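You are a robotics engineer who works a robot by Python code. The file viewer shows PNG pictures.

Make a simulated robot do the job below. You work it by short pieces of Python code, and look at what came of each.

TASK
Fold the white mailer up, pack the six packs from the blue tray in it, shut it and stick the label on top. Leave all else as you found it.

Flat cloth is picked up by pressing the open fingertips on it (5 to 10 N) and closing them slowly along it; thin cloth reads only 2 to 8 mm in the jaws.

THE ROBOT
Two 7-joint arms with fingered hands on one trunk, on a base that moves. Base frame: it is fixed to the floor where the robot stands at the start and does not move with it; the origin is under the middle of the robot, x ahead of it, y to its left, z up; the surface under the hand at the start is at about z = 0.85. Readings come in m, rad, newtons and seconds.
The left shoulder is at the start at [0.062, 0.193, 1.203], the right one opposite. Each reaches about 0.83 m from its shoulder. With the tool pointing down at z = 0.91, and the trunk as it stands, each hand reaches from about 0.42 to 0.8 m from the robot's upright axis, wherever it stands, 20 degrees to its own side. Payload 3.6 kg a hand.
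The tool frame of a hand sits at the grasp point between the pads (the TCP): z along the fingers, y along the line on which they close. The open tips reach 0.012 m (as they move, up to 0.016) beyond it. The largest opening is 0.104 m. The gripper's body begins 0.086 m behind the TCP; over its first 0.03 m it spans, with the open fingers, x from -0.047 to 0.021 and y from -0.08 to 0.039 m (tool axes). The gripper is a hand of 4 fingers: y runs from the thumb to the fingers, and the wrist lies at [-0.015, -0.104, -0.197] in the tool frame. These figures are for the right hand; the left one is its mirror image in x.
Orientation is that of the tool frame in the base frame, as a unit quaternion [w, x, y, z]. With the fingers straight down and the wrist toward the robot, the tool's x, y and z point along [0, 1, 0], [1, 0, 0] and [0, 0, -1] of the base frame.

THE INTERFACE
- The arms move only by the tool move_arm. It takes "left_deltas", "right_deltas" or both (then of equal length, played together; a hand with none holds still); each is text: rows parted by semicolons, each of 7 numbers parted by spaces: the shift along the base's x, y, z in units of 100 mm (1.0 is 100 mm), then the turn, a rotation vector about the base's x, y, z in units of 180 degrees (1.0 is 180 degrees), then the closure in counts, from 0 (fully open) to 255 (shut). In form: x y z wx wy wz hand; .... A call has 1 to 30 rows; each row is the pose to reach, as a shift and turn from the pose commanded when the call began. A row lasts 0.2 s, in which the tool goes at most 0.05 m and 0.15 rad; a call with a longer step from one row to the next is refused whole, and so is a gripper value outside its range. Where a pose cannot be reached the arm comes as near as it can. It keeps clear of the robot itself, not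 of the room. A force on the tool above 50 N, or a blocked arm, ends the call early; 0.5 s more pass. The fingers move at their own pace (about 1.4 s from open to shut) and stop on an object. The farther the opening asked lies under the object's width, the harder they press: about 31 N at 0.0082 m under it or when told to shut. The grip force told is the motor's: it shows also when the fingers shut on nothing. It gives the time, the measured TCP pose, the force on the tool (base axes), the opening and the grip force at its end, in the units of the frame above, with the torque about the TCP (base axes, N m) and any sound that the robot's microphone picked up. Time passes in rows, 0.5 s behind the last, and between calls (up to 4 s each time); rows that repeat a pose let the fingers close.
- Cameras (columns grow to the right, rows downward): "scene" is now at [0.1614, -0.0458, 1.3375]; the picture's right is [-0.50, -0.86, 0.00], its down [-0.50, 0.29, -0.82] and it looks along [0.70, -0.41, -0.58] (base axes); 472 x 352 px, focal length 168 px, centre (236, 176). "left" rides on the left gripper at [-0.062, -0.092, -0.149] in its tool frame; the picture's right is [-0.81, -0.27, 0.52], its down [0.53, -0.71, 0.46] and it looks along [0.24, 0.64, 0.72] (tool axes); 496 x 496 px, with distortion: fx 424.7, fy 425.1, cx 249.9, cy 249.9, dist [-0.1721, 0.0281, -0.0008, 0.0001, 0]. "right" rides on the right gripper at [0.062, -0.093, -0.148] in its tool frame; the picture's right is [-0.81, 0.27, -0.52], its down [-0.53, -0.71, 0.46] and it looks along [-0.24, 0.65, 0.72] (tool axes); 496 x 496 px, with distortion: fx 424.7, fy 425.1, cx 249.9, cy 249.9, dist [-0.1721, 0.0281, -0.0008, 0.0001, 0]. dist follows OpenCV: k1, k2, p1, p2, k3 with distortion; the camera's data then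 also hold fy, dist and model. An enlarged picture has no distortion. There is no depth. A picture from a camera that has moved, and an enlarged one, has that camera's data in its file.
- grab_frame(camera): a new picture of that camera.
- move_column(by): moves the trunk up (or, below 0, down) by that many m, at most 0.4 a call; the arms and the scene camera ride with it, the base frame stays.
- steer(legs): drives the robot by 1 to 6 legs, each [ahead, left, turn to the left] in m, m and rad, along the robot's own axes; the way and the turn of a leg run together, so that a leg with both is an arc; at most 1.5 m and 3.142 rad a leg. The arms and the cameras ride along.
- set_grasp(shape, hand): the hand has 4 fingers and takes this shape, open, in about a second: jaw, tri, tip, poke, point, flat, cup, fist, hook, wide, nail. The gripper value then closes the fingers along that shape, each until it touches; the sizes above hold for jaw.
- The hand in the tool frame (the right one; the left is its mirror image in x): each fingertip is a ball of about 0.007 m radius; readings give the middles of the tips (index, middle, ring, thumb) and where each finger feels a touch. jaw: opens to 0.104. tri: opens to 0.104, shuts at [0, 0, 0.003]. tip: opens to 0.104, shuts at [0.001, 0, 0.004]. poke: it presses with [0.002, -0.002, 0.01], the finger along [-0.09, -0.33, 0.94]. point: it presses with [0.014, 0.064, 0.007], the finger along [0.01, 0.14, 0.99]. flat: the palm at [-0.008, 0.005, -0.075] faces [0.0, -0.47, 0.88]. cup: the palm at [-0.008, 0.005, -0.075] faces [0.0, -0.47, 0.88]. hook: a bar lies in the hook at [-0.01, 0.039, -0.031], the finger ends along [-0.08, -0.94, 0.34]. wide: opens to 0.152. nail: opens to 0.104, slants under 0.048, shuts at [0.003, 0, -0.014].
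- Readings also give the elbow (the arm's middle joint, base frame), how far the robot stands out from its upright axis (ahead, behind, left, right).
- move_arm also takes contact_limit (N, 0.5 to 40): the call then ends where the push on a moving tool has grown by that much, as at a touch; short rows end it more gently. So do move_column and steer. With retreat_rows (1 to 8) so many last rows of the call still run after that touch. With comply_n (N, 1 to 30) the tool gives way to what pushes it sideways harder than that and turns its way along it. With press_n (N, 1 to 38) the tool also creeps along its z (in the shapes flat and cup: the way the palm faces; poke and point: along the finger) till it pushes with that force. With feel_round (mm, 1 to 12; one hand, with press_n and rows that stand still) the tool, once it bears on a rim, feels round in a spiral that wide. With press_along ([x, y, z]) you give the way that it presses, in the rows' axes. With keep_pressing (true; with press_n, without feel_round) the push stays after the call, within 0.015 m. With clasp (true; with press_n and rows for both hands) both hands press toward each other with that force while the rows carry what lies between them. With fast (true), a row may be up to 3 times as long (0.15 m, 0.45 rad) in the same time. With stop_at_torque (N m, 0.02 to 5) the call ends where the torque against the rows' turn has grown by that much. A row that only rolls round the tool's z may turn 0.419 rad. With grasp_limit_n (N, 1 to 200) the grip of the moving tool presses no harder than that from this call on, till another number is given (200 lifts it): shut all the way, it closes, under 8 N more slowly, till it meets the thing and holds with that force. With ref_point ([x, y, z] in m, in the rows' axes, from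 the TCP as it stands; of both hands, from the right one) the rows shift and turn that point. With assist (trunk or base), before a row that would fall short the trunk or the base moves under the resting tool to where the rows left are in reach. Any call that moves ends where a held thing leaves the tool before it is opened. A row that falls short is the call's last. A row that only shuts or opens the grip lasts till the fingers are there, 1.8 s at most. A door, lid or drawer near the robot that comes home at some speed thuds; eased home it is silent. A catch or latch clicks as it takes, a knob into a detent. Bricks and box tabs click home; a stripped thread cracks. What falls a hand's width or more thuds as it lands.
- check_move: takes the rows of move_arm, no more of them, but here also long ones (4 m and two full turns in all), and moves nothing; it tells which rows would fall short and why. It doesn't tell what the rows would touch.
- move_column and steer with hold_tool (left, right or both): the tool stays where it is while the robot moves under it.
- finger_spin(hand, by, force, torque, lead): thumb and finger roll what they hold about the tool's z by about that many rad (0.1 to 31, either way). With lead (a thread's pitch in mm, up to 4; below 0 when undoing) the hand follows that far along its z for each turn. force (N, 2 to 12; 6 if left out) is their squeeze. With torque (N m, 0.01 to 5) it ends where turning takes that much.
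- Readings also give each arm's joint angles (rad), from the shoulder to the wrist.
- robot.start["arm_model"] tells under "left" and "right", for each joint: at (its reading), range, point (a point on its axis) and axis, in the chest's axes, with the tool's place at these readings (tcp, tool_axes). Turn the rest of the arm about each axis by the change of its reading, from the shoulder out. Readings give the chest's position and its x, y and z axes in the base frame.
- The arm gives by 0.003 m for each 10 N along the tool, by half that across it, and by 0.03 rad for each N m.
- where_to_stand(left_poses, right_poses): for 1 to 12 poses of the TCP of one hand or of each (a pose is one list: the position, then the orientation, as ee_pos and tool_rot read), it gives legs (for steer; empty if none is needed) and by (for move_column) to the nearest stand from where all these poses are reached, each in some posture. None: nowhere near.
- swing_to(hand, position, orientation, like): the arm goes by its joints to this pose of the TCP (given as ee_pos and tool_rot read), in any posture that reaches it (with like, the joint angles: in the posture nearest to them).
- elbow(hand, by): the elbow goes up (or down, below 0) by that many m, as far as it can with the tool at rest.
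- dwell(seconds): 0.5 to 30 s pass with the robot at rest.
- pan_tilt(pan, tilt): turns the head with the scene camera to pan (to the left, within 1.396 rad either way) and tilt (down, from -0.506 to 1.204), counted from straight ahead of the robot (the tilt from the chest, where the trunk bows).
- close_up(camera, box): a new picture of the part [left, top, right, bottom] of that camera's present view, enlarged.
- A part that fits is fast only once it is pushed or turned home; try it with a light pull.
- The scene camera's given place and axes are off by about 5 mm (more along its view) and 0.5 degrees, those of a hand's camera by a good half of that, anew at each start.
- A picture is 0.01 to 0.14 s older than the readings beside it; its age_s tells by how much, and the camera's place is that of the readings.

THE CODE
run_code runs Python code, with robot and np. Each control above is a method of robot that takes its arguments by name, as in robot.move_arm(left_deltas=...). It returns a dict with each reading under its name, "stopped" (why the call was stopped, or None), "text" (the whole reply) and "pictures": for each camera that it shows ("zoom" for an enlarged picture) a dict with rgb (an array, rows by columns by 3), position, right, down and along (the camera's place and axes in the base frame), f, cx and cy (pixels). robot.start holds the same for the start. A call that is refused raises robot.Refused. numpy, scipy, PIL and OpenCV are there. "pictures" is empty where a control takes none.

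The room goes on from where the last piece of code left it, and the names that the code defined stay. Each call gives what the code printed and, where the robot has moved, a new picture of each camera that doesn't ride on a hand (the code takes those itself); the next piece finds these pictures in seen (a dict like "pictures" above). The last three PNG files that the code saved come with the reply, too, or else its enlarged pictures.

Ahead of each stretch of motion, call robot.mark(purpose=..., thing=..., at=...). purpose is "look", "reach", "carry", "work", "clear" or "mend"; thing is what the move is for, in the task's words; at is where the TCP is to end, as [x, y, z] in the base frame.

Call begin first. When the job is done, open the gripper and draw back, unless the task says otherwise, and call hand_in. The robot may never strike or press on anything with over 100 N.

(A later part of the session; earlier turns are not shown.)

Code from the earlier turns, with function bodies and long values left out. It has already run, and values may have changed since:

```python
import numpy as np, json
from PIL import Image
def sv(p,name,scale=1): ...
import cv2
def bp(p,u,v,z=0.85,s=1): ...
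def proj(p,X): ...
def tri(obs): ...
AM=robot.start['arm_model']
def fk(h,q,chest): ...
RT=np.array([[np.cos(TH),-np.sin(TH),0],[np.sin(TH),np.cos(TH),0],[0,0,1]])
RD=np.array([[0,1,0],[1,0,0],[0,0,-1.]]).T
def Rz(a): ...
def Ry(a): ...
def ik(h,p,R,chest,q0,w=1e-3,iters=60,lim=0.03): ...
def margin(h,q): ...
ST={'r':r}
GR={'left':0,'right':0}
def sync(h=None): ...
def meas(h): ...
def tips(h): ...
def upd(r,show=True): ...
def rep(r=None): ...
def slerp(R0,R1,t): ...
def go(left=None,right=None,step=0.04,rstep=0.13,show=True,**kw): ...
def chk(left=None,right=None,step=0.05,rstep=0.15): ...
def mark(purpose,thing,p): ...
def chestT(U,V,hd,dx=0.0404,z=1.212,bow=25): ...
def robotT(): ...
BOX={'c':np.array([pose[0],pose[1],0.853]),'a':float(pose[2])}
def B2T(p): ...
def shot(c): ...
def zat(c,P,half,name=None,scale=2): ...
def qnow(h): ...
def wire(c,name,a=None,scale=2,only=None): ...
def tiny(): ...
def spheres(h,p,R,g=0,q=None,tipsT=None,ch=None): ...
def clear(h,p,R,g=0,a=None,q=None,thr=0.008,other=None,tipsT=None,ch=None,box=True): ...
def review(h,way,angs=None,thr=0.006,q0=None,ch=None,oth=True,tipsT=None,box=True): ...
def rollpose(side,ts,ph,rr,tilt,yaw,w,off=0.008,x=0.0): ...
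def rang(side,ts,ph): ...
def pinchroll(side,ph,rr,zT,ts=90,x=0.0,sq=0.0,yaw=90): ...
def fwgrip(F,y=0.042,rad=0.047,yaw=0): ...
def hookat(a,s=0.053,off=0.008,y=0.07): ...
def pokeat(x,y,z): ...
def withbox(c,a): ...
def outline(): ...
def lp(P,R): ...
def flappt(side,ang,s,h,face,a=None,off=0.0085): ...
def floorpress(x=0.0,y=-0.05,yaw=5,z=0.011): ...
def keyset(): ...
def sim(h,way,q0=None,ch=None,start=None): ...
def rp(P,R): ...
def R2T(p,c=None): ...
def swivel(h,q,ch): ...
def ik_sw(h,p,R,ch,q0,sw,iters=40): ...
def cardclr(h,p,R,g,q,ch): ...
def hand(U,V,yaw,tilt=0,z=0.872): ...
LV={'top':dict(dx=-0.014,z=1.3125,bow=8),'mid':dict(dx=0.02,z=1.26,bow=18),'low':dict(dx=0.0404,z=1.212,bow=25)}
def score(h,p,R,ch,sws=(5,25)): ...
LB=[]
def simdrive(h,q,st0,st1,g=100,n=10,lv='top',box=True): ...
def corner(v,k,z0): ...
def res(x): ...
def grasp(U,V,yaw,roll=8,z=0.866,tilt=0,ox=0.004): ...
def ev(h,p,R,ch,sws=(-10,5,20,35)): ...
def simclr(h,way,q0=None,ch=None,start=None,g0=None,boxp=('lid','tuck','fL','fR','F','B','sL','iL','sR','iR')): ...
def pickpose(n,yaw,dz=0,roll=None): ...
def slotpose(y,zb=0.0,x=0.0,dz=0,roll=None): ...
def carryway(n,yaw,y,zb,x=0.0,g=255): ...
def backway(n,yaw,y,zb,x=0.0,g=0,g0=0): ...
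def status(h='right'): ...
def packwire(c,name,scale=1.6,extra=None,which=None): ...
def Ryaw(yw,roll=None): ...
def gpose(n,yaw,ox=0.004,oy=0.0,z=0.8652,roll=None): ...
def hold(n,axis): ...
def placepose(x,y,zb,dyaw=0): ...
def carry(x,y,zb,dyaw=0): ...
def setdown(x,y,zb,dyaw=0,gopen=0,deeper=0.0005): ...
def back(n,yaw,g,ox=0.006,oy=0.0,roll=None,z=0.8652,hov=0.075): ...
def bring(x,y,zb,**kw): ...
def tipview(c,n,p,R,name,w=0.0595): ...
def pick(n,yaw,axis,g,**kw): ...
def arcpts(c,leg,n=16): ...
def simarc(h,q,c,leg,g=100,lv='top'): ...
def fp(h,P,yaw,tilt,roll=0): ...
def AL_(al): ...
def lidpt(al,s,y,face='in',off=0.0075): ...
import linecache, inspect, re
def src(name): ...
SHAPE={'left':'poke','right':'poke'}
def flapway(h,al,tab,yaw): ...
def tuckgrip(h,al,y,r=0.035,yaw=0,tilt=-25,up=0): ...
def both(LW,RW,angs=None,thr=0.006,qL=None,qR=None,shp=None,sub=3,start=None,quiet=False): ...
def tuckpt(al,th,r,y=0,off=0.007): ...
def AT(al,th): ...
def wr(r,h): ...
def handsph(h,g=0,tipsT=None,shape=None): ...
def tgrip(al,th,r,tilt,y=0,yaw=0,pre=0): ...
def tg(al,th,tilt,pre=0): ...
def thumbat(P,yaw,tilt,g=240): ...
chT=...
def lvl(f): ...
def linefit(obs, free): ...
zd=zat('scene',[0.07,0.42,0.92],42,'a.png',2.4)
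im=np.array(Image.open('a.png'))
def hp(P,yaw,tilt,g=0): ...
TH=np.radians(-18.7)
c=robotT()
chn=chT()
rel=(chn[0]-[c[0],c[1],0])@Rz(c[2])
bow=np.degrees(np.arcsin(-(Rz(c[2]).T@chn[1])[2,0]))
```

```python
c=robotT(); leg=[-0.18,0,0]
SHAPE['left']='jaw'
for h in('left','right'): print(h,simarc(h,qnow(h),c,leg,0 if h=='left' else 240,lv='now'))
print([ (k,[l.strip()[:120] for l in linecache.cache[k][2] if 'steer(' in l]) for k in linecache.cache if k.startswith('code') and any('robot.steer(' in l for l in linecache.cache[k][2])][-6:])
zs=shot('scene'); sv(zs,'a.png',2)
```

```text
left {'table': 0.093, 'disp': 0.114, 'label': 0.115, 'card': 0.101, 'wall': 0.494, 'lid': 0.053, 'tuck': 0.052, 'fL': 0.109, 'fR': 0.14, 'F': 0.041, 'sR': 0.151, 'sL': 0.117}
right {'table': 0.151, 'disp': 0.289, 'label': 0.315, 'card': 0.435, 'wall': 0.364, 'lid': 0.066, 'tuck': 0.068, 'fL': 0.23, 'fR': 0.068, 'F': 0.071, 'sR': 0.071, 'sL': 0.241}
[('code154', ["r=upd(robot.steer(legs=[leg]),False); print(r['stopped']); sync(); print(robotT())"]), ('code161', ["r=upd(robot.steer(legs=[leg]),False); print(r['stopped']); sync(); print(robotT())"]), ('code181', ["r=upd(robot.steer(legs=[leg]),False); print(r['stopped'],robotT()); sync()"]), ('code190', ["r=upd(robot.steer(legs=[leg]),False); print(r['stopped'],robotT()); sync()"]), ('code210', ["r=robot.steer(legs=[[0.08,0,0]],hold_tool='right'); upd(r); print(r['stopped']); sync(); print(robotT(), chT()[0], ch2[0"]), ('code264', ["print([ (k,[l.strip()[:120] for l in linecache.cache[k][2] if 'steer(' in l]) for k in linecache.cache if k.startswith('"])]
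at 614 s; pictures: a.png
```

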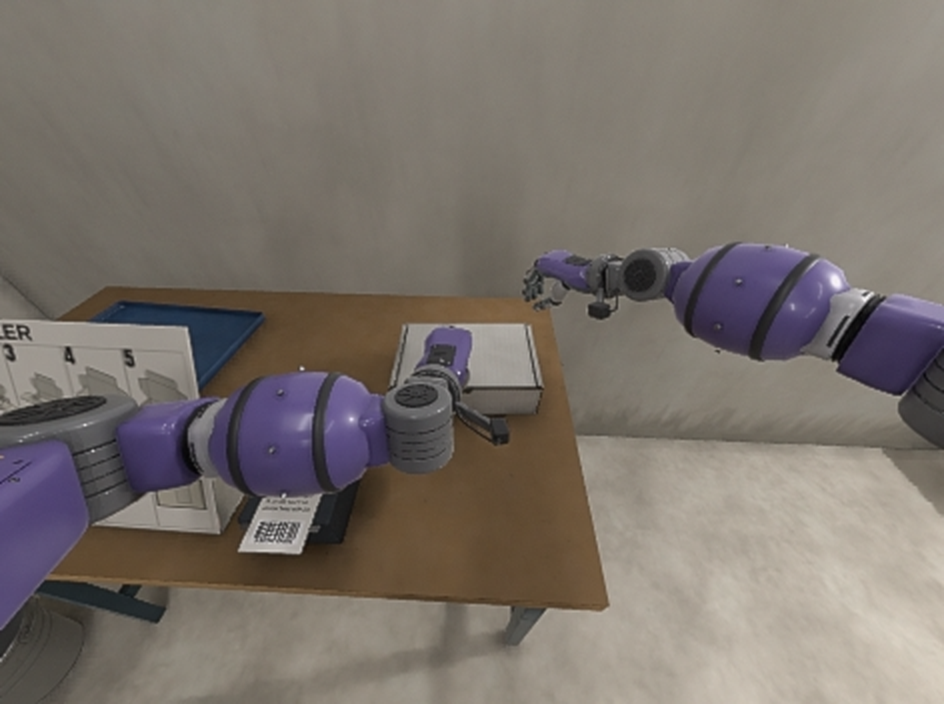

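```python
mark('reach','label',meas('left')[0]+[-0.18,0,0])
r=upd(robot.steer(legs=[leg]),False); print(r['stopped'],robotT()); sync()
r=upd(robot.set_grasp(shape='tri',hand='left')); GR['left']=0; SHAPE['left']='jaw'; print(r['left_fingertips'])
zb=zat('scene',B2T([0.0,0.0,0.08]),55); wire(zb,'a.png',scale=2.4,only=['F','lid'])
zd=zat('scene',[0.07,0.42,0.92],36,'b.png',2.4); cl=shot('left'); sv(cl,'c.png',2)
```

```text
None [-0.42    0.1647 -0.1503]
  >> stops so far: 1
t 617.2 stopped None
L p [0.1012 0.2084 0.9836] F [ 0.3 -0.1 -0.1] w 0.0963 g 0.0 q [ 1.31  0.62 -1.52  2.07 -0.17 -1.39  1.53] elb [-0.15  0.52  1.12]
R p [0.2467 0.0811 1.016 ] F [-0.6 -0.8  0.1] w 0.0069 g 0.1 q [ 1.67  0.65 -1.6   1.28  1.72 -0.3  -0.29] elb [-0.12 -0.19  1.21]
[[-0.0076, 0.0537, 0.0036], [0.0087, 0.0549, 0.0038], [0.0255, -0.0069, -0.0558], [-0.0011, -0.0559, 0.0028]]
at 621 s; pictures: scene, a.png, b.png, c.png
```

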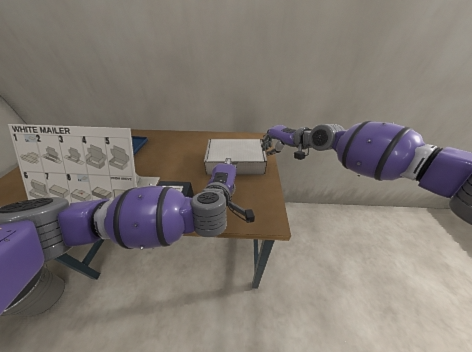

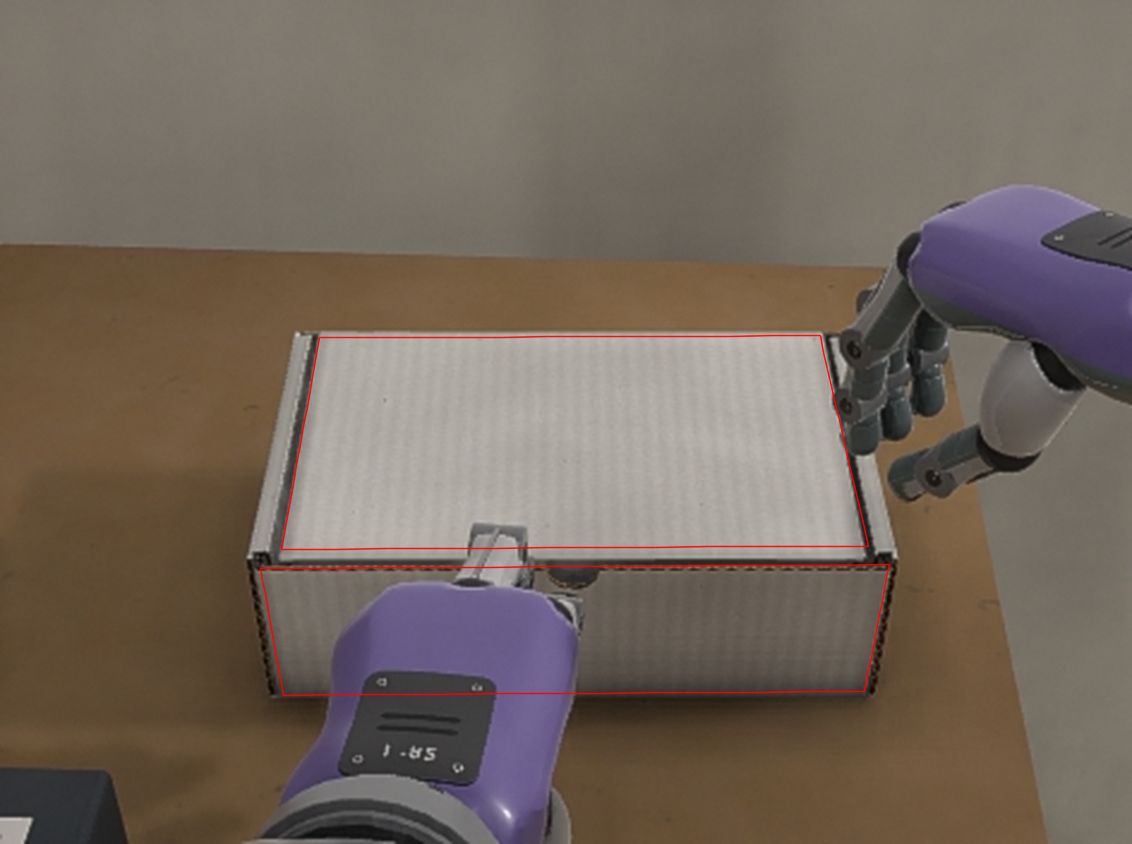

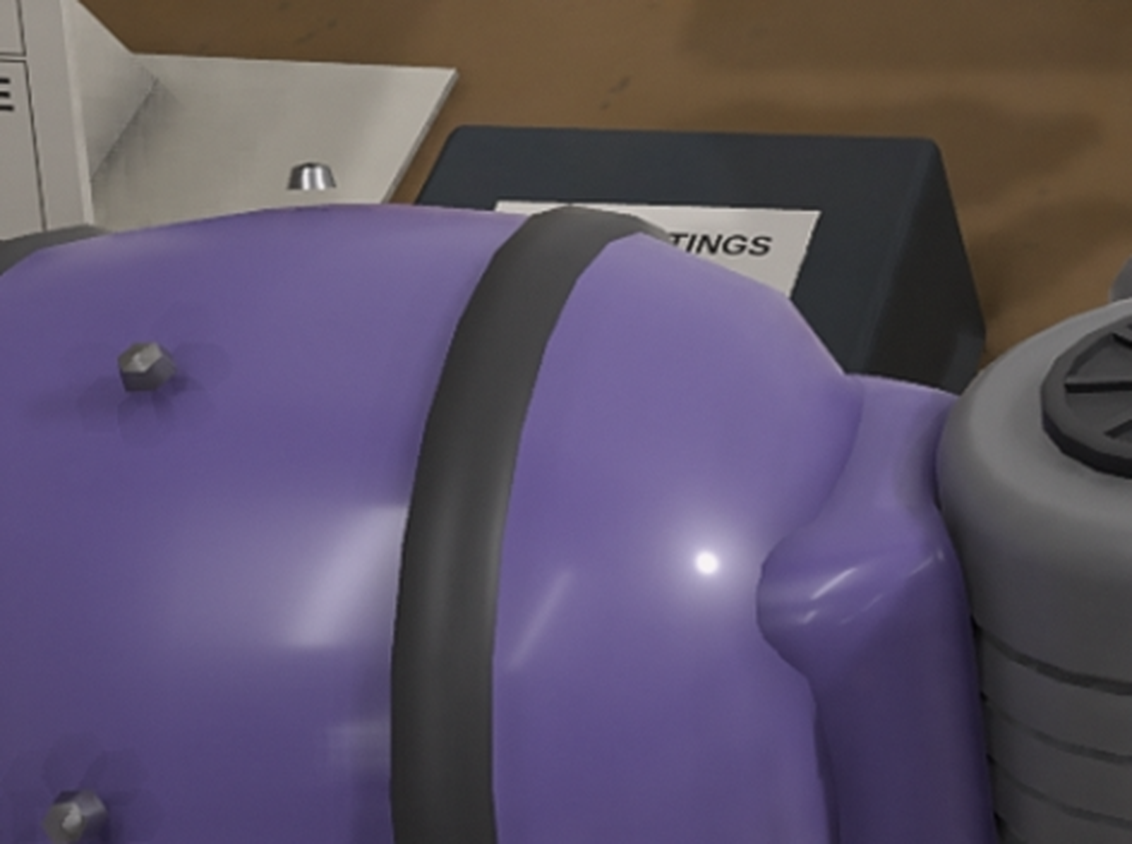

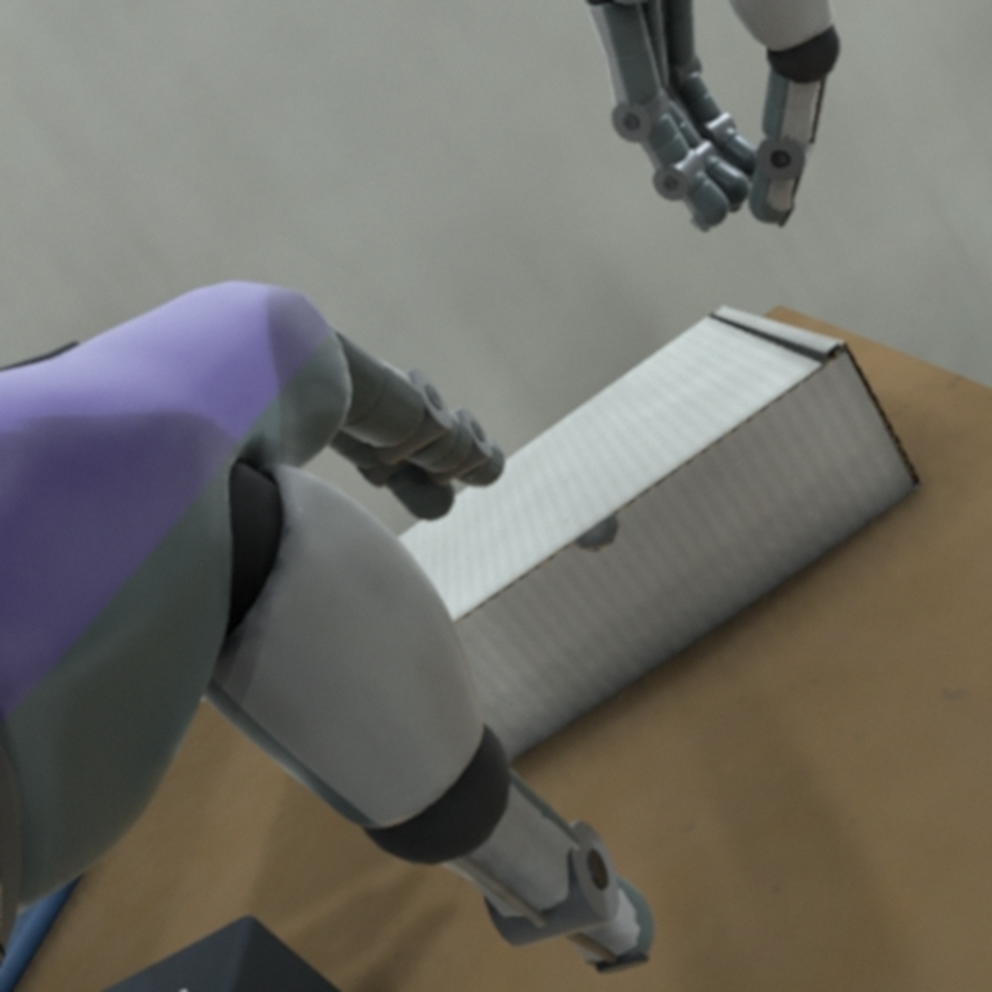

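```python
sync('left')
pre=hp([-0.022,0.418,0.926],0,-66,130)
LW=[hp([0.03,0.275,0.985],0,-45,60),hp([-0.02,0.35,0.962],0,-58,110),hp([-0.032,0.405,0.932],0,-65,130),pre]
print(simclr('left',LW,boxp=())[1]); q=review('left',LW,box=False); chk(left=LW)
# placing, from the front stance
chp=chestT(-0.25,0.1647,0,**LV['now']); q=qnow('left')
for tl in(-66,-58,-52):
    w=hp(B2T([-0.043,-0.02,0.1]),BOX['a'],tl,250); q,e=ik('left',*w[:2],chp,q); print(tl,margin('left',q).min().round(2),e<1e-3,clear('left',*w,AT(91.5,90),q,0.012,None,None,chp))
    oL=spheres('left',*w,q,None,chp); qr=qnow('right')
    for yw,tr in((45,-25),(55,-25),(55,-15)):
        wr_=thumbat(B2T([0.04,-0.03,0.087]),yw,tr); qr,e=ik('right',*wr_[:2],chp,qr); print('    R',yw,tr,margin('right',qr).min().round(2),e<1e-3,clear('right',*wr_,AT(91.5,90),qr,0.004,oL,None,chp))
tiny()
```

```text
{'m': 0.2, 'e': 0.0, 'sw': 34, 'disp': (49, 'indexTip'), 'label': (29, 'indexTip')}
0 [-0.339  0.095  0.134] m0.20  {}
1 [-0.384  0.173  0.111] m0.28  {}
2 [-0.393  0.229  0.08 ] m0.42  {}
3 [-0.382  0.241  0.074] m0.43  {'label:indexTip': 29, 'label:middleTip': 29}
every row is in reach
left fingertips at the last pose, as now bent (base frame): [[0.431, -0.169, 0.979], [0.438, -0.153, 0.98], [0.366, -0.112, 0.944], [0.387, -0.145, 0.873]]
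-66 0.56 True {'disp:forearm': 28, 'lid:thumb': 11, 'lid:thumbTip': 10}
    R 45 -25 0.75 True {'lid:thumbTip': 3}
    R 55 -25 0.65 True {'lid:thumbTip': 3}
    R 55 -15 0.58 True {'lid:thumbTip': 3}
-58 0.6 True {'lid:thumbTip': 10}
    R 45 -25 0.75 True {'lid:thumbTip': 3}
    R 55 -25 0.65 True {'lid:thumbTip': 3}
    R 55 -15 0.58 True {'lid:thumbTip': 3}
-52 0.63 True {'lid:thumbTip': 11}
    R 45 -25 0.75 True {'lid:thumbTip': 3}
    R 55 -25 0.65 True {'lid:thumbTip': 3}
    R 55 -15 0.58 True {'lid:thumbTip': 3}
at 623 s; pictures: scene, none.png
```

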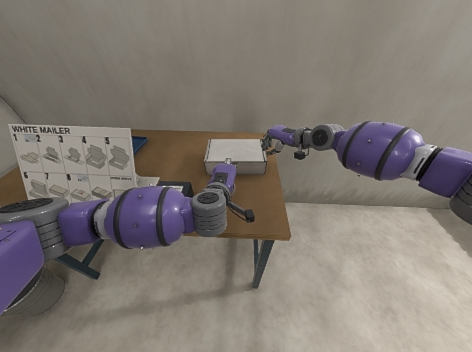

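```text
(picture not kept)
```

```python
mark('reach','label',pre[0])
r=go(left=LW,step=0.04); print(r['left_fingertips'])
cl=shot('left'); sv(cl,'a.png',2)
zd=zat('scene',[0.05,0.42,0.92],36,'b.png',2.4)
im=np.array(Image.open('a.png'))
for P in LB:
    u,v=proj(cl,P)[0]*2; cv2.circle(im,(int(u),int(v)),5,(255,0,0),1)
Image.fromarray(im).save('a.png')
im=np.array(Image.open('b.png'))
for P in LB:
    u,v=proj(zd,P)[0]*2.4; cv2.circle(im,(int(u),int(v)),5,(255,0,0),1)
Image.fromarray(im).save('b.png')
```

```text
>> left joints allow a turn about the tool's z of: [1.745, -3.142]
  >> stops so far: 1
t 626.3 stopped None
L p [-0.0252  0.4176  0.9284] F [ 0.2 -0.   1.3] w 0.0501 g 0.1 q [ 0.87  1.12 -1.81  1.96 -1.42 -1.56  2.32] elb [-0.3   0.63  1.12]
R p [0.2469 0.0812 1.016 ] F [-0.1 -0.1 -0.5] w 0.0069 g 0.1 q [ 1.67  0.65 -1.6   1.27  1.72 -0.3  -0.29] elb [-0.12 -0.19  1.21]
[[-0.0081, 0.0325, 0.0039], [0.0093, 0.0321, 0.0042], [0.0255, -0.0069, -0.0558], [0.0003, -0.0328, 0.0027]]
at 626 s; pictures: scene, a.png, b.png
```

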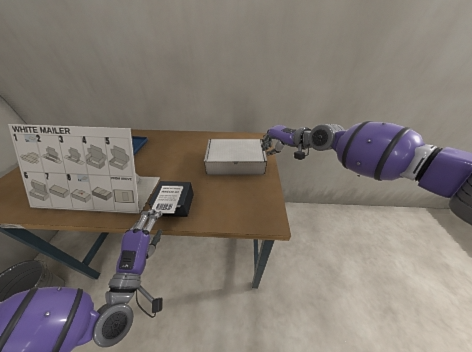

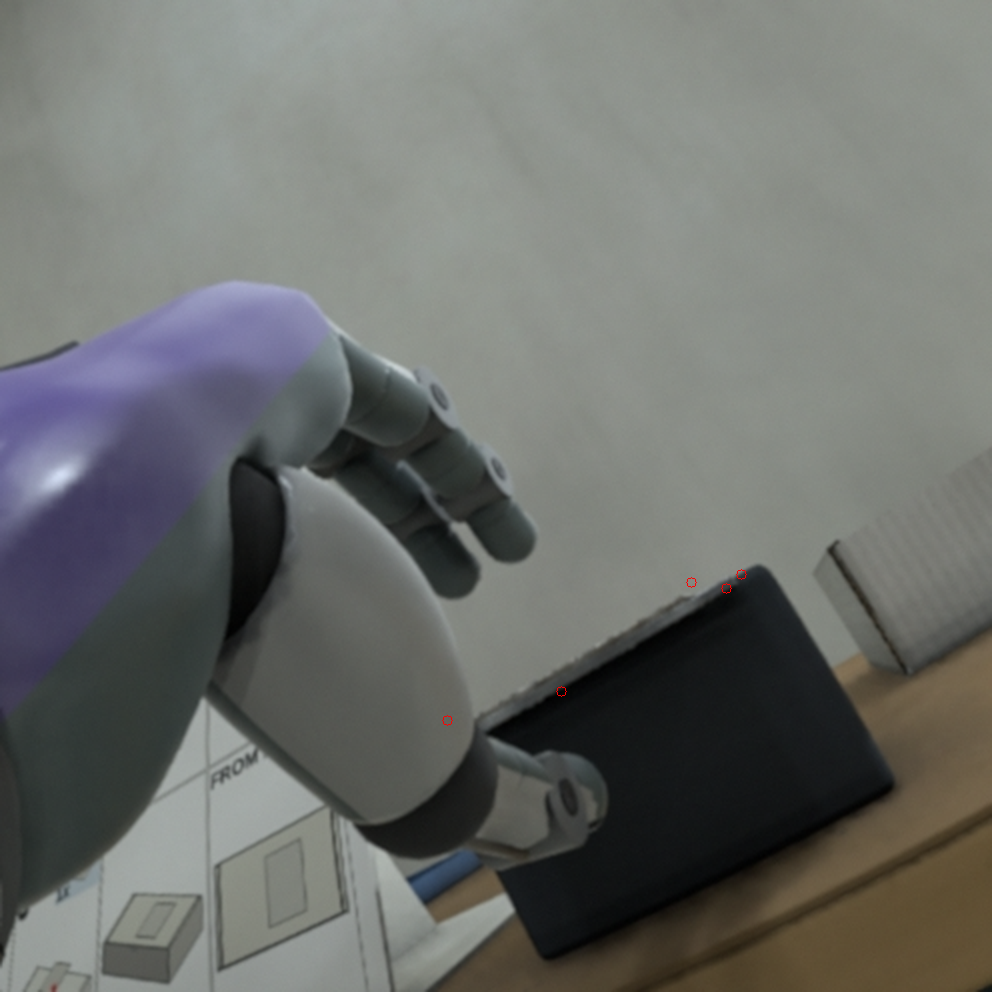

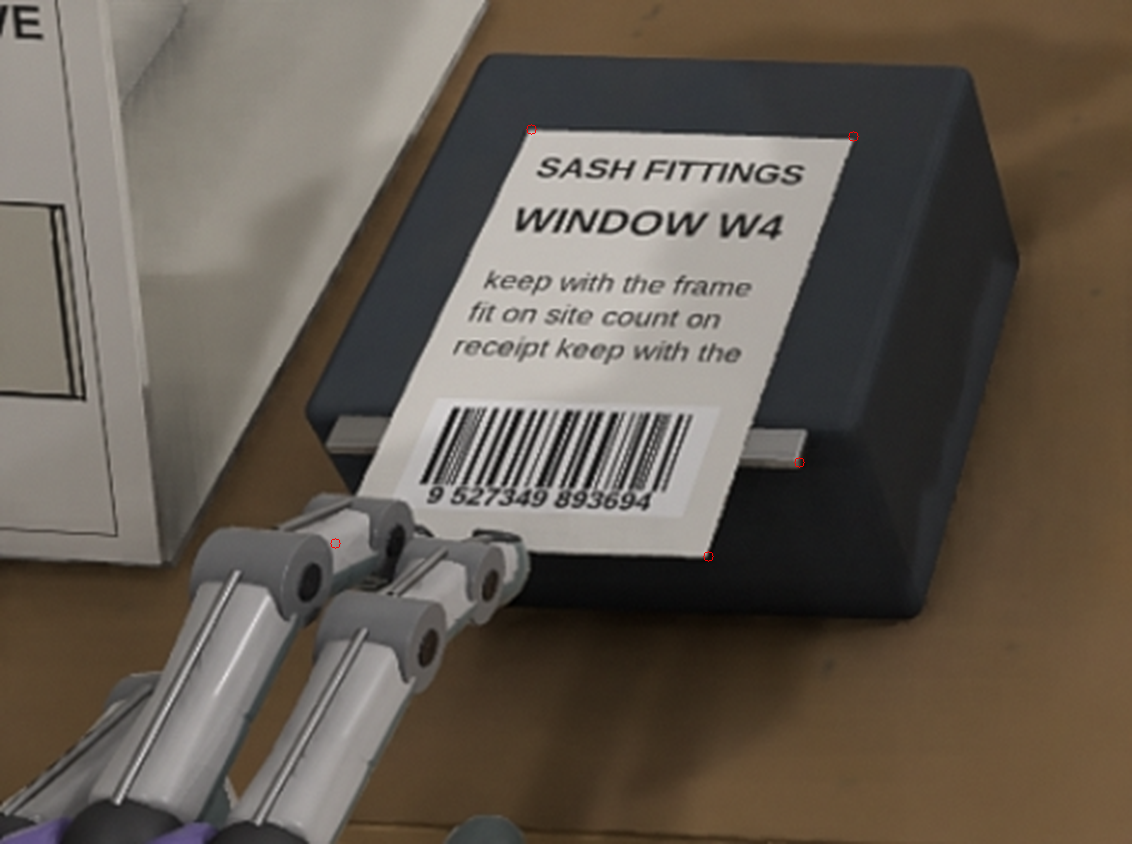

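```python
import inspect
rep()
print(ST['r']['left_fingertips']); print(tips('left').round(4))
print(LB)
pl=shot('left'); sv(pl,'l.png',2)
z1=zat('left',np.array([0.04,0.418,0.924]),110,'lz.png',2)
z2=zat('scene',np.array([0.05,0.418,0.924]),45,'sz.png',2)
```

```text
>> left joints allow a turn about the tool's z of: [1.745, -3.142]
  >> stops so far: 1
t 626.3 stopped None
L p [-0.0252  0.4176  0.9284] F [ 0.2 -0.   1.3] w 0.0501 g 0.1 q [ 0.87  1.12 -1.81  1.96 -1.42 -1.56  2.32] elb [-0.3   0.63  1.12]
R p [0.2469 0.0812 1.016 ] F [-0.1 -0.1 -0.5] w 0.0069 g 0.1 q [ 1.67  0.65 -1.6   1.27  1.72 -0.3  -0.29] elb [-0.12 -0.19  1.21]
[[-0.0081, 0.0325, 0.0039], [0.0093, 0.0321, 0.0042], [0.0255, -0.0069, -0.0558], [0.0003, -0.0328, 0.0027]]
[[-0.0085  0.4094  0.9565]
 [-0.0082  0.4268  0.956 ]
 [-0.0787  0.4437  0.9448]
 [-0.0361  0.418   0.8974]]
[array([0.1305, 0.4581, 0.9262]), array([0.1304, 0.3812, 0.9283]), array([0.0172, 0.3802, 0.9253]), array([0.0159, 0.4562, 0.9263]), array([0.0429, 0.3695, 0.9227])]
at 626 s; pictures: l.png, lz.png, sz.png
```

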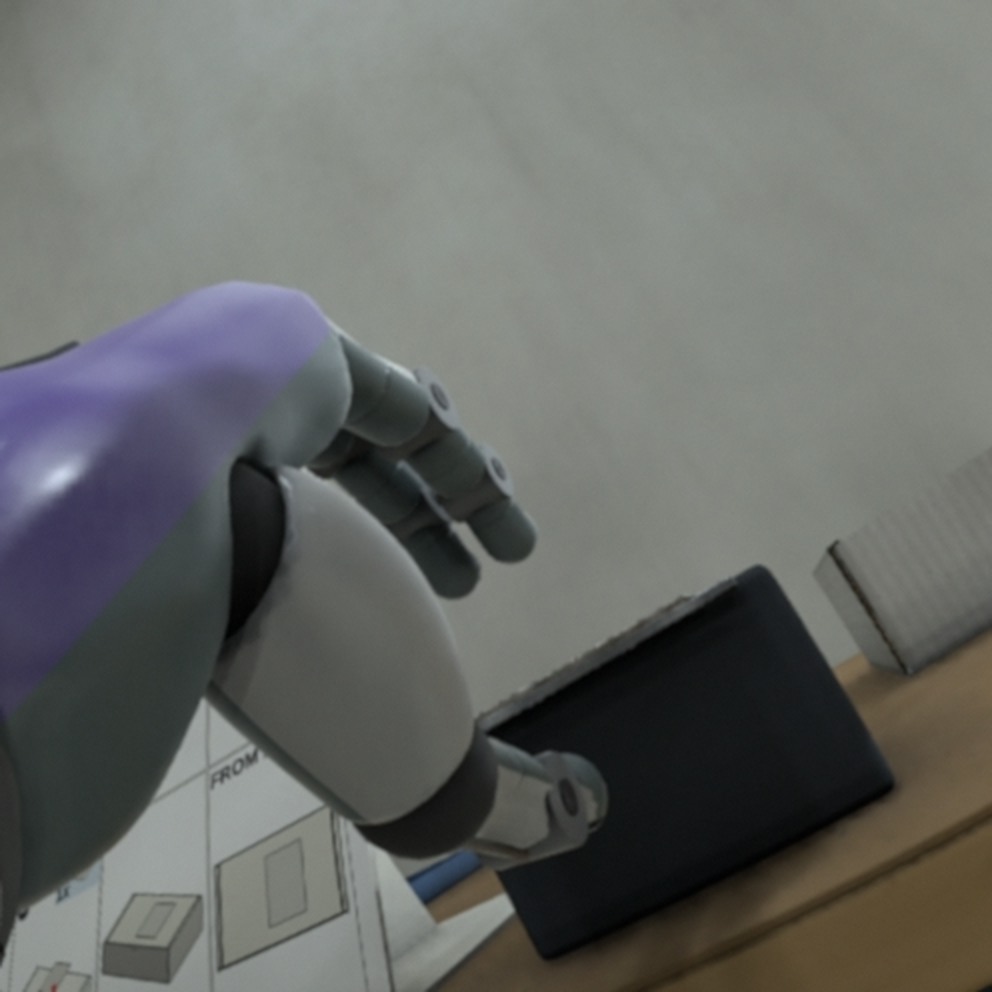

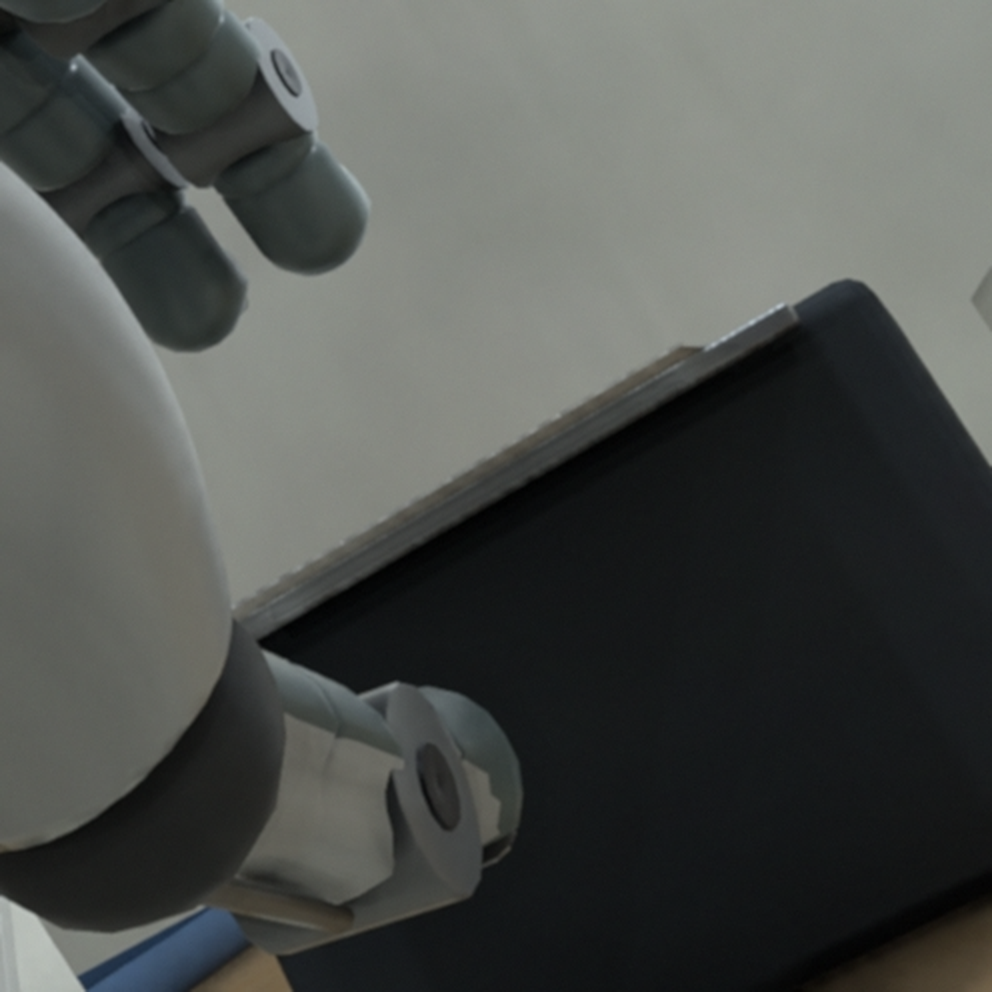

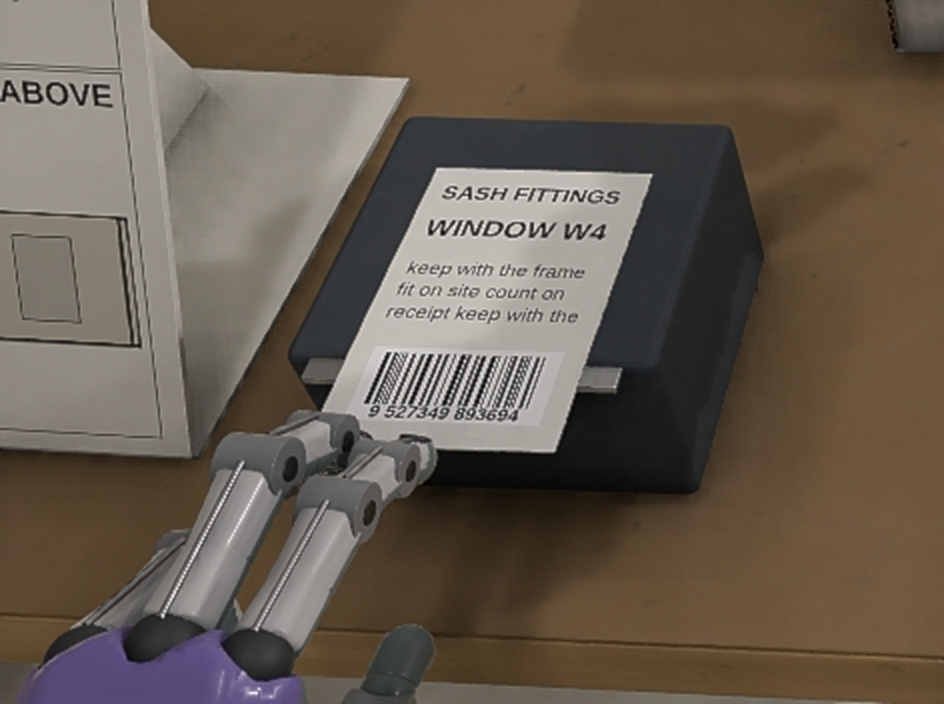

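```python
X,e=tri([(z1,683,346,2),(z2,555,452,2)]); print('nearR',X.round(4),e)
X2,e=tri([(z1,783,303,2),(z2,621,391,2)]); print('bar',X2.round(4),e)
for u,v in((436,168),(652,174),(555,452)): print(bp(z2,u,v,X[2],2).round(4))
W=[hp([0.028,0.418,0.9245],0,-66,150),hp([0.028,0.418,0.9245],0,-66,255),hp([0.02,0.418,0.95],0,-66,255),hp([0.0,0.418,1.0],0,-66,255)]
review('left',W,thr=0.02)
print(simclr('left',W)[1])
```

```text
nearR [0.0187 0.3827 0.9232] [0.0012, 0.0012]
bar [0.0422 0.3704 0.9233] [0.0024, 0.0024]
[0.1329 0.4606 0.9232]
[0.1341 0.3837 0.9232]
[0.0186 0.3814 0.9232]
0 [-0.332  0.238  0.073] m0.54  {'disp:index': 22, 'disp:indexTip': 17, 'disp:middle': 25, 'disp:middleTip': 17, 'disp:ring': 26, 'disp:ringTip': 20, 'disp:thumb': 24, 'disp:thumbTip': 17, 'label:index': 21, 'label:indexTip': 16, 'label:middle': 23, 'label:middleTip': 16, 'label:ring': 24, 'label:ringTip': 19, 'label:thumb': 14, 'label:thumbTip': 16}
1 [-0.332  0.238  0.073] m0.54  {'disp:index': 8, 'disp:indexTip': 2, 'disp:middle': 10, 'disp:middleTip': 2, 'disp:ring': 12, 'disp:ringTip': 6, 'disp:thumb': 16, 'disp:thumbTip': 8, 'label:indexP': 23, 'label:index': 2, 'label:indexTip': -4, 'label:middle': 5, 'label:middleTip': -4, 'label:ringP': 29, 'label:ring': 5, 'label:ringTip': -1, 'label:thumb': -5, 'label:thumbTip': -3}
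2 [-0.34   0.239  0.098] m0.54  {'disp:indexTip': 27, 'disp:middleTip': 27, 'disp:thumb': 28, 'disp:thumbTip': 22, 'label:index': 27, 'label:indexTip': 22, 'label:middleTip': 22, 'label:ringTip': 25, 'label:thumb': 11, 'label:thumbTip': 9}
3 [-0.36   0.24   0.148] m0.32  {}
{'m': 0.32, 'e': 0.0, 'sw': 25, 'disp': (2, 'indexTip'), 'label': (-5, 'thumb')}
at 626 s; pictures: none, as the robot has not moved
```

```python
P0=np.array([0.028,0.420,0.9245])
w=hp(P0,0,-66,150)
mark('reach','label',w[0])
r=go(left=[hp([0.012,0.420,0.925],0,-66,140),w],step=0.02,contact_limit=6)
if not r.get('bad'):
    r=go(left=[hp(P0,0,-66,255)])
print(tips('left').round(4)); print([l for l in r['text'].split('\n') if 'left' in l and ('touch' in l or 'finger' in l)])
z1=zat('left',P0,110,'lz.png',2)
z2=zat('scene',np.array([0.05,0.418,0.924]),45,'sz.png',2)
```

```text
>> left joints allow a turn about the tool's z of: [1.745, -3.84]
  >> stops so far: 1
t 628.8 stopped None
L p [0.0244 0.4195 0.9262] F [0.2 0.6 0.1] w 0.0435 g 0.0 q [ 0.96  1.07 -1.79  1.87 -1.34 -1.47  2.36] elb [-0.28  0.62  1.12]
R p [0.2467 0.0812 1.016 ] F [1.  0.4 0.7] w 0.0069 g 0.2 q [ 1.67  0.65 -1.6   1.28  1.71 -0.3  -0.29] elb [-0.12 -0.19  1.21]
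  >> left_mean force: [0.02, 0.12, 0.51]
  >> left_touch: [[-0.0098, 0.002, 0.0055], [0.0069, 0.0032, 0.0086], -, [0.0002, -0.0013, -0.0007]]
  >> right_mean force: [0.08, -0.01, 0.0]
  >> left joints allow a turn about the tool's z of: [1.745, -3.84]
  >> stops so far: 1
t 631.1 stopped None
L p [0.0238 0.4208 0.929 ] F [-0.7  1.2  5.7] w 0.0002 g 30.6 q [ 0.96  1.07 -1.79  1.87 -1.34 -1.47  2.36] elb [-0.28  0.62  1.12]
R p [0.2465 0.0805 1.0157] F [-1.  -0.2  0.6] w 0.0069 g 0.1 q [ 1.67  0.65 -1.6   1.28  1.72 -0.3  -0.29] elb [-0.12 -0.19  1.21]
[[ 0.0302  0.4109  0.9327]
 [ 0.0289  0.4301  0.9329]
 [-0.0312  0.4461  0.9451]
 [ 0.0229  0.4207  0.923 ]]
['left_fingertips: [[-0.0098, 0.006, 0.0045], [0.0094, 0.0056, 0.003], [0.0248, -0.0076, -0.057], [-0.0001, -0.0058, 0.0016]]', 'left_touch: [[-0.0098, 0.002, 0.0055], [0.0069, 0.0032, 0.0086], -, [0.0002, -0.0013, -0.0007]]']
at 631 s; pictures: scene, lz.png, sz.png
```

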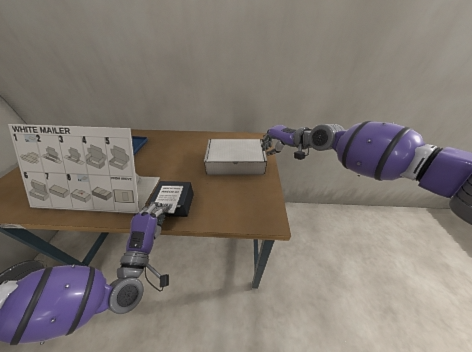

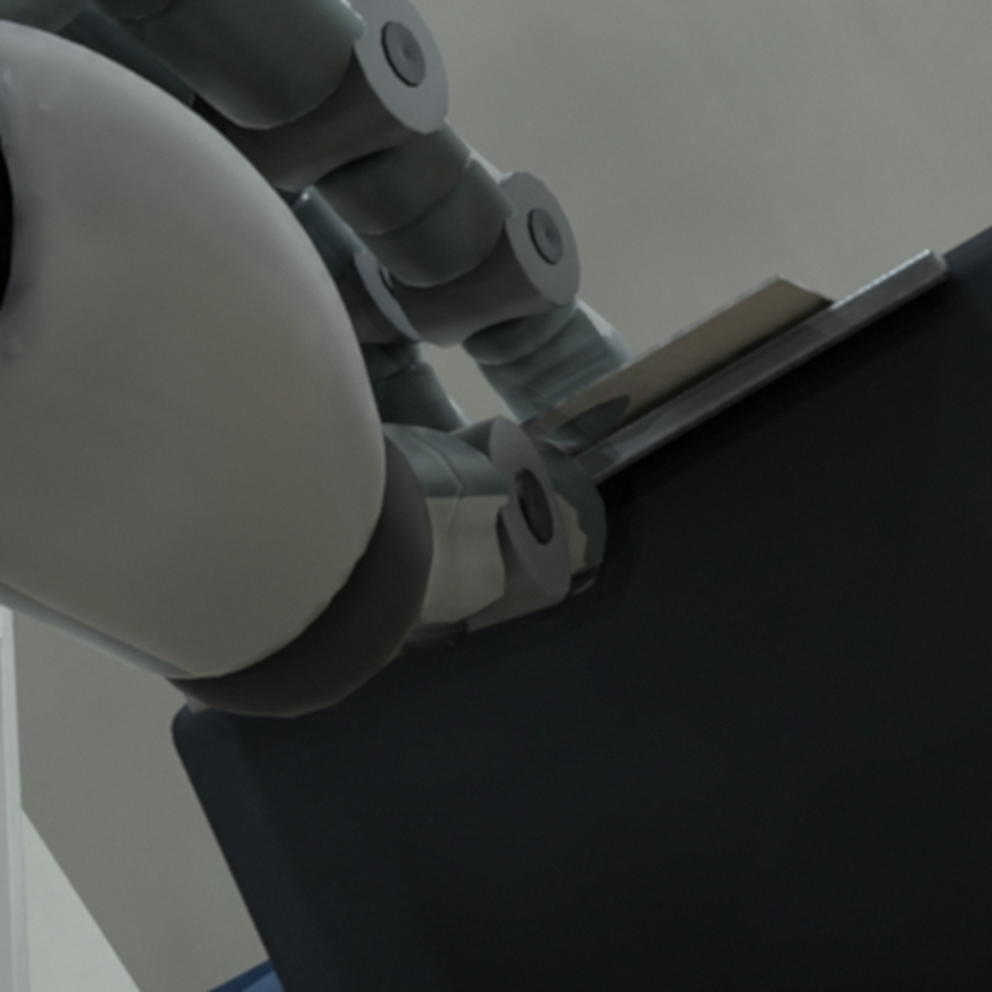

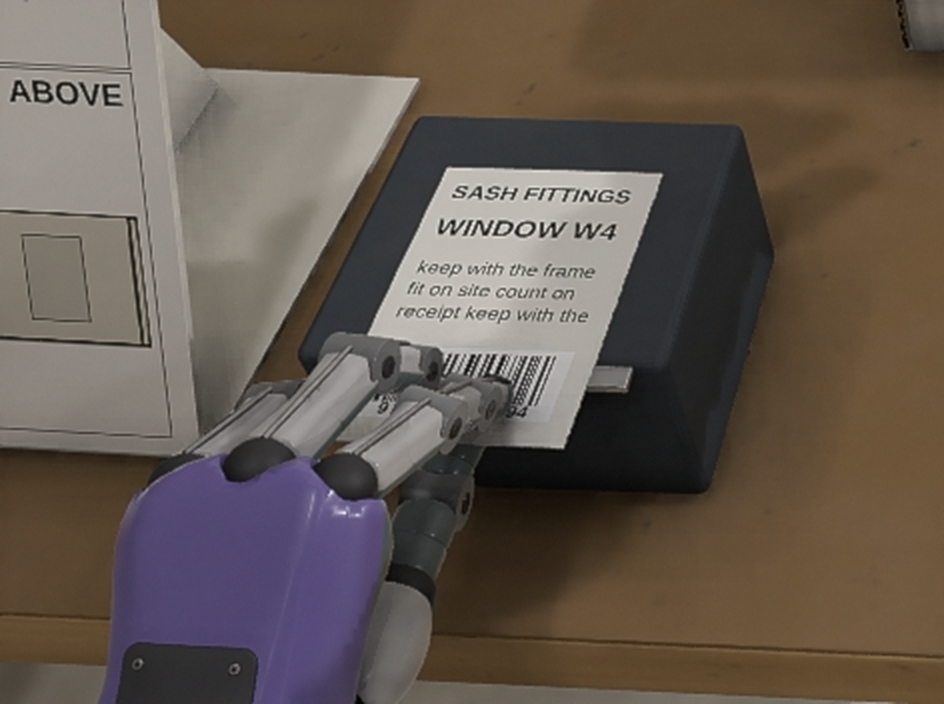

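```python
W=[hp([0.031,0.420,0.945],0,-66,255),hp([0.036,0.420,0.97],0,-66,255)]
print(simclr('left',W)[1])
mark('work','label',W[-1][0])
r=go(left=W,step=0.01,contact_limit=14)
print(tips('left').round(4))
z1=zat('left',meas('left')[0]+[0.03,0,-0.015],140,'lz.png',2)
z2=zat('scene',np.array([0.06,0.418,0.94]),45,'sz.png',2)
```

```text
{'m': 0.5, 'e': 0.0, 'sw': 23, 'disp': (9, 'thumbTip'), 'label': (3, 'thumbTip')}
  >> left_touch: [[-0.0071, 0.001, 0.0032], [0.0094, 0.0013, 0.002], -, [0.0, 0.0001, 0.0023]]
  >> left joints allow a turn about the tool's z of: [1.745, -3.665]
  >> stops so far: 1
t 633.3 stopped None
L p [0.0318 0.419  0.9712] F [ 0.7  0.2 -1. ] w 0.0002 g 31.7 q [ 1.01  1.16 -1.74  2.02 -1.29 -1.4   2.28] elb [-0.29  0.63  1.15]
R p [0.2466 0.0805 1.0155] F [-0.1 -0.4 -0.3] w 0.0069 g 0.1 q [ 1.67  0.65 -1.6   1.28  1.72 -0.3  -0.29] elb [-0.12 -0.19  1.21]
[[ 0.0372  0.411   0.9731]
 [ 0.0374  0.427   0.9745]
 [-0.0294  0.4446  0.9935]
 [ 0.0305  0.4192  0.9673]]
at 633 s; pictures: scene, lz.png, sz.png
```

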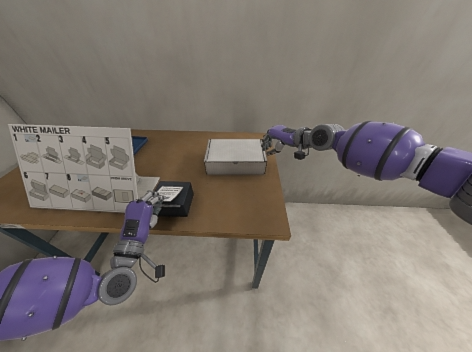

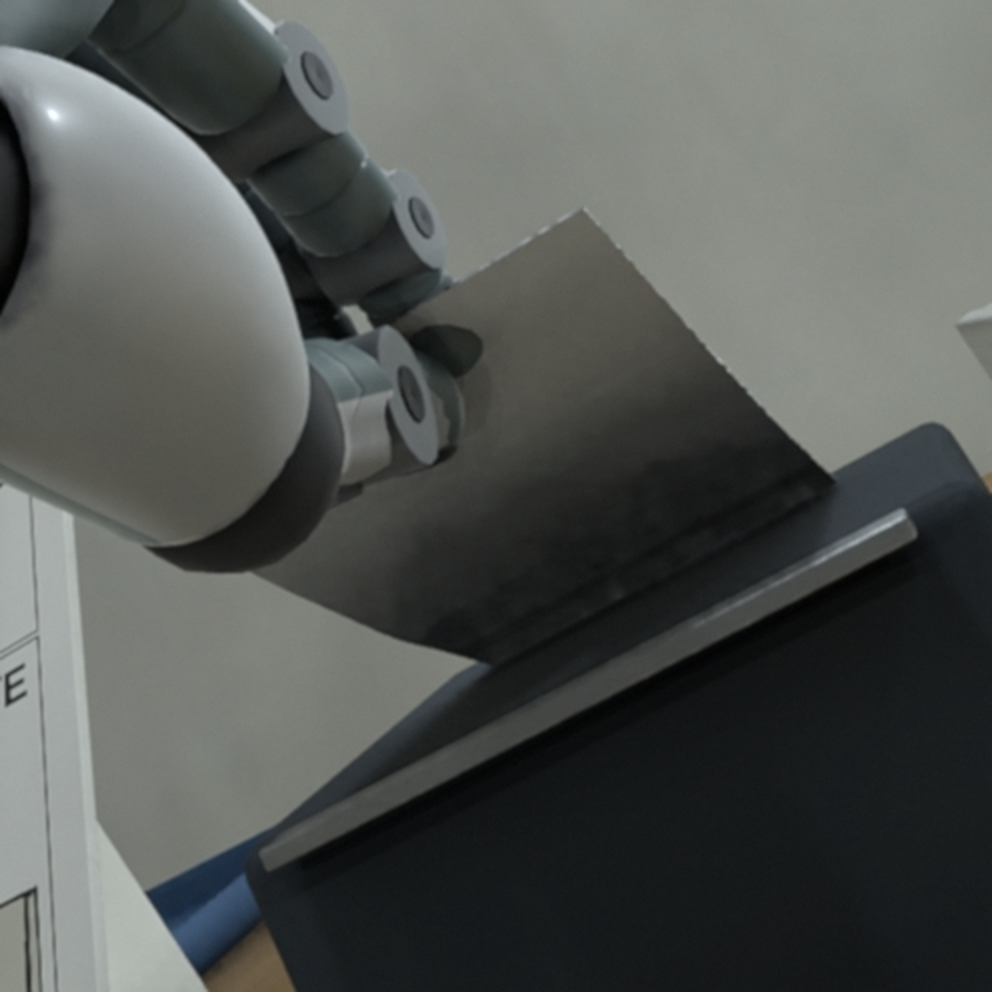

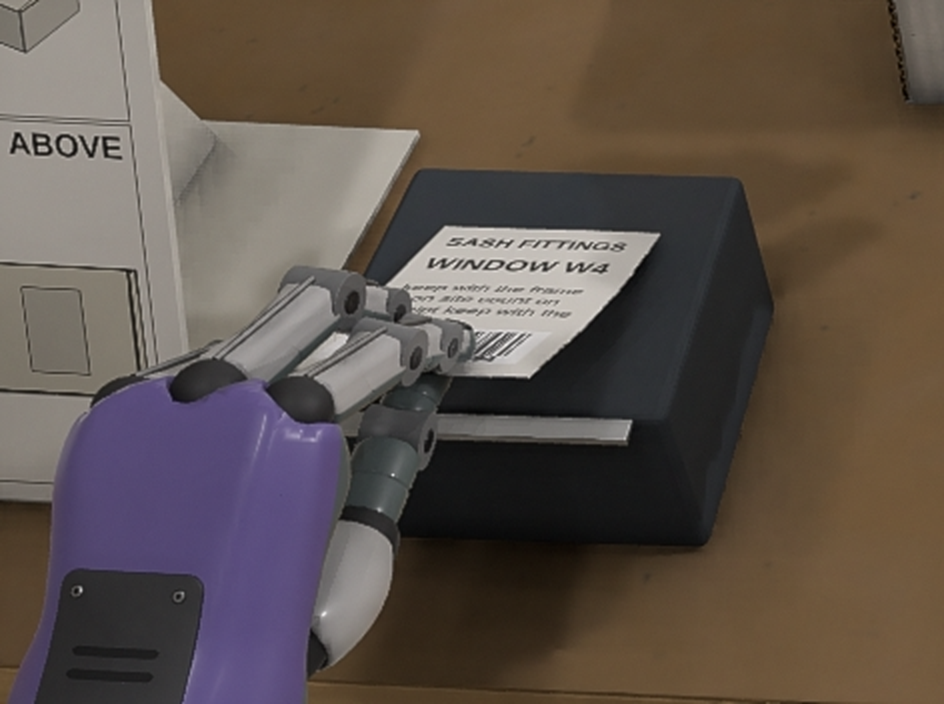

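```python
print(robotT(), BOX)
W=[hp([0.042,0.420,1.0],0,-66,255),hp([0.05,0.415,1.04],0,-66,255)]
q,d=simclr('left',W); print(d)
Ppre=B2T([-0.043,-0.02,0.18])-np.array([0.17,0,0])
W2=W+[hp([0.09,0.33,1.05],1,-63,255),hp(Ppre,BOX['a'],-58,255)]
print(Ppre)
q,d=simclr('left',W2); print(d)
review('left',W2,thr=0.03)
print(simarc('left',q,robotT(),[0.17,0,0],255,'now'),simarc('right',qnow('right'),robotT(),[0.17,0,0],240,'now'))
print(LV)
```

```text
[-0.4204  0.1647 -0.1503] {'c': array([0.3721, 0.2016, 0.853 ]), 'a': np.float64(3.6615839905774057)}
{'m': 0.31, 'e': 0.0, 'sw': 16, 'disp': (44, 'thumbTip'), 'label': (43, 'thumbTip')}
[0.1605 0.1789 1.033 ]
{'m': 0.3, 'e': 0.0, 'sw': -18, 'disp': (44, 'thumbTip'), 'label': (43, 'thumbTip')}
0 [-0.318  0.239  0.148] m0.41  {}
1 [-0.311  0.234  0.188] m0.31  {}
2 [-0.276  0.146  0.198] m0.32  {}
3 [-0.215 -0.009  0.182] m0.55  {}
{'table': 0.146, 'disp': 0.089, 'label': 0.095, 'card': 0.108, 'wall': 0.491, 'lid': 0.085, 'tuck': 0.086, 'fL': 0.151, 'fR': 0.128, 'F': 0.089, 'sR': 0.138, 'sL': 0.161} {'table': 0.151, 'disp': 0.295, 'label': 0.32, 'card': 0.442, 'wall': 0.375, 'lid': 0.066, 'tuck': 0.068, 'fL': 0.236, 'fR': 0.068, 'F': 0.071, 'sR': 0.071, 'sL': 0.247}
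{'top': {'dx': -0.014, 'z': 1.3125, 'bow': 8}, 'mid': {'dx': 0.02, 'z': 1.26, 'bow': 18}, 'low': {'dx': 0.0404, 'z': 1.212, 'bow': 25}, 'now': {'dx': np.float64(0.020621432190619505), 'z': np.float64(1.2692), 'bow': np.float64(17.583435281339383)}}
at 633 s; pictures: none, as the robot has not moved
```

```python
mark('work','label',W[-1][0])
r=go(left=W,step=0.012,contact_limit=10)
print(tips('left').round(4))
z1=zat('left',meas('left')[0]+[0.04,0,-0.025],150,'lz.png',2)
z2=zat('scene',np.array([0.08,0.418,0.99]),55,'sz.png',2)
```

```text
>> left_touch: [[-0.008, 0.0013, 0.0023], [0.0094, 0.0, 0.0014], -, [0.0003, -0.0002, 0.002]]
  >> left joints allow a turn about the tool's z of: [4.887, -2.967]
  >> stops so far: 1
t 636.6 stopped None
L p [0.0471 0.4136 1.0395] F [ 0.6 -0.4 -0.2] w 0.0002 g 30.9 q [ 1.14  1.26 -1.7   2.22 -1.15 -1.32  2.15] elb [-0.3   0.64  1.18]
R p [0.2466 0.0805 1.0155] F [ 0.8 -0.2  0. ] w 0.0069 g 0.1 q [ 1.67  0.65 -1.6   1.28  1.71 -0.3  -0.28] elb [-0.12 -0.19  1.21]
[[ 0.0525  0.4057  1.0414]
 [ 0.0527  0.4217  1.0428]
 [-0.0147  0.4388  1.0632]
 [ 0.0458  0.4138  1.0356]]
at 637 s; pictures: scene, lz.png, sz.png
```

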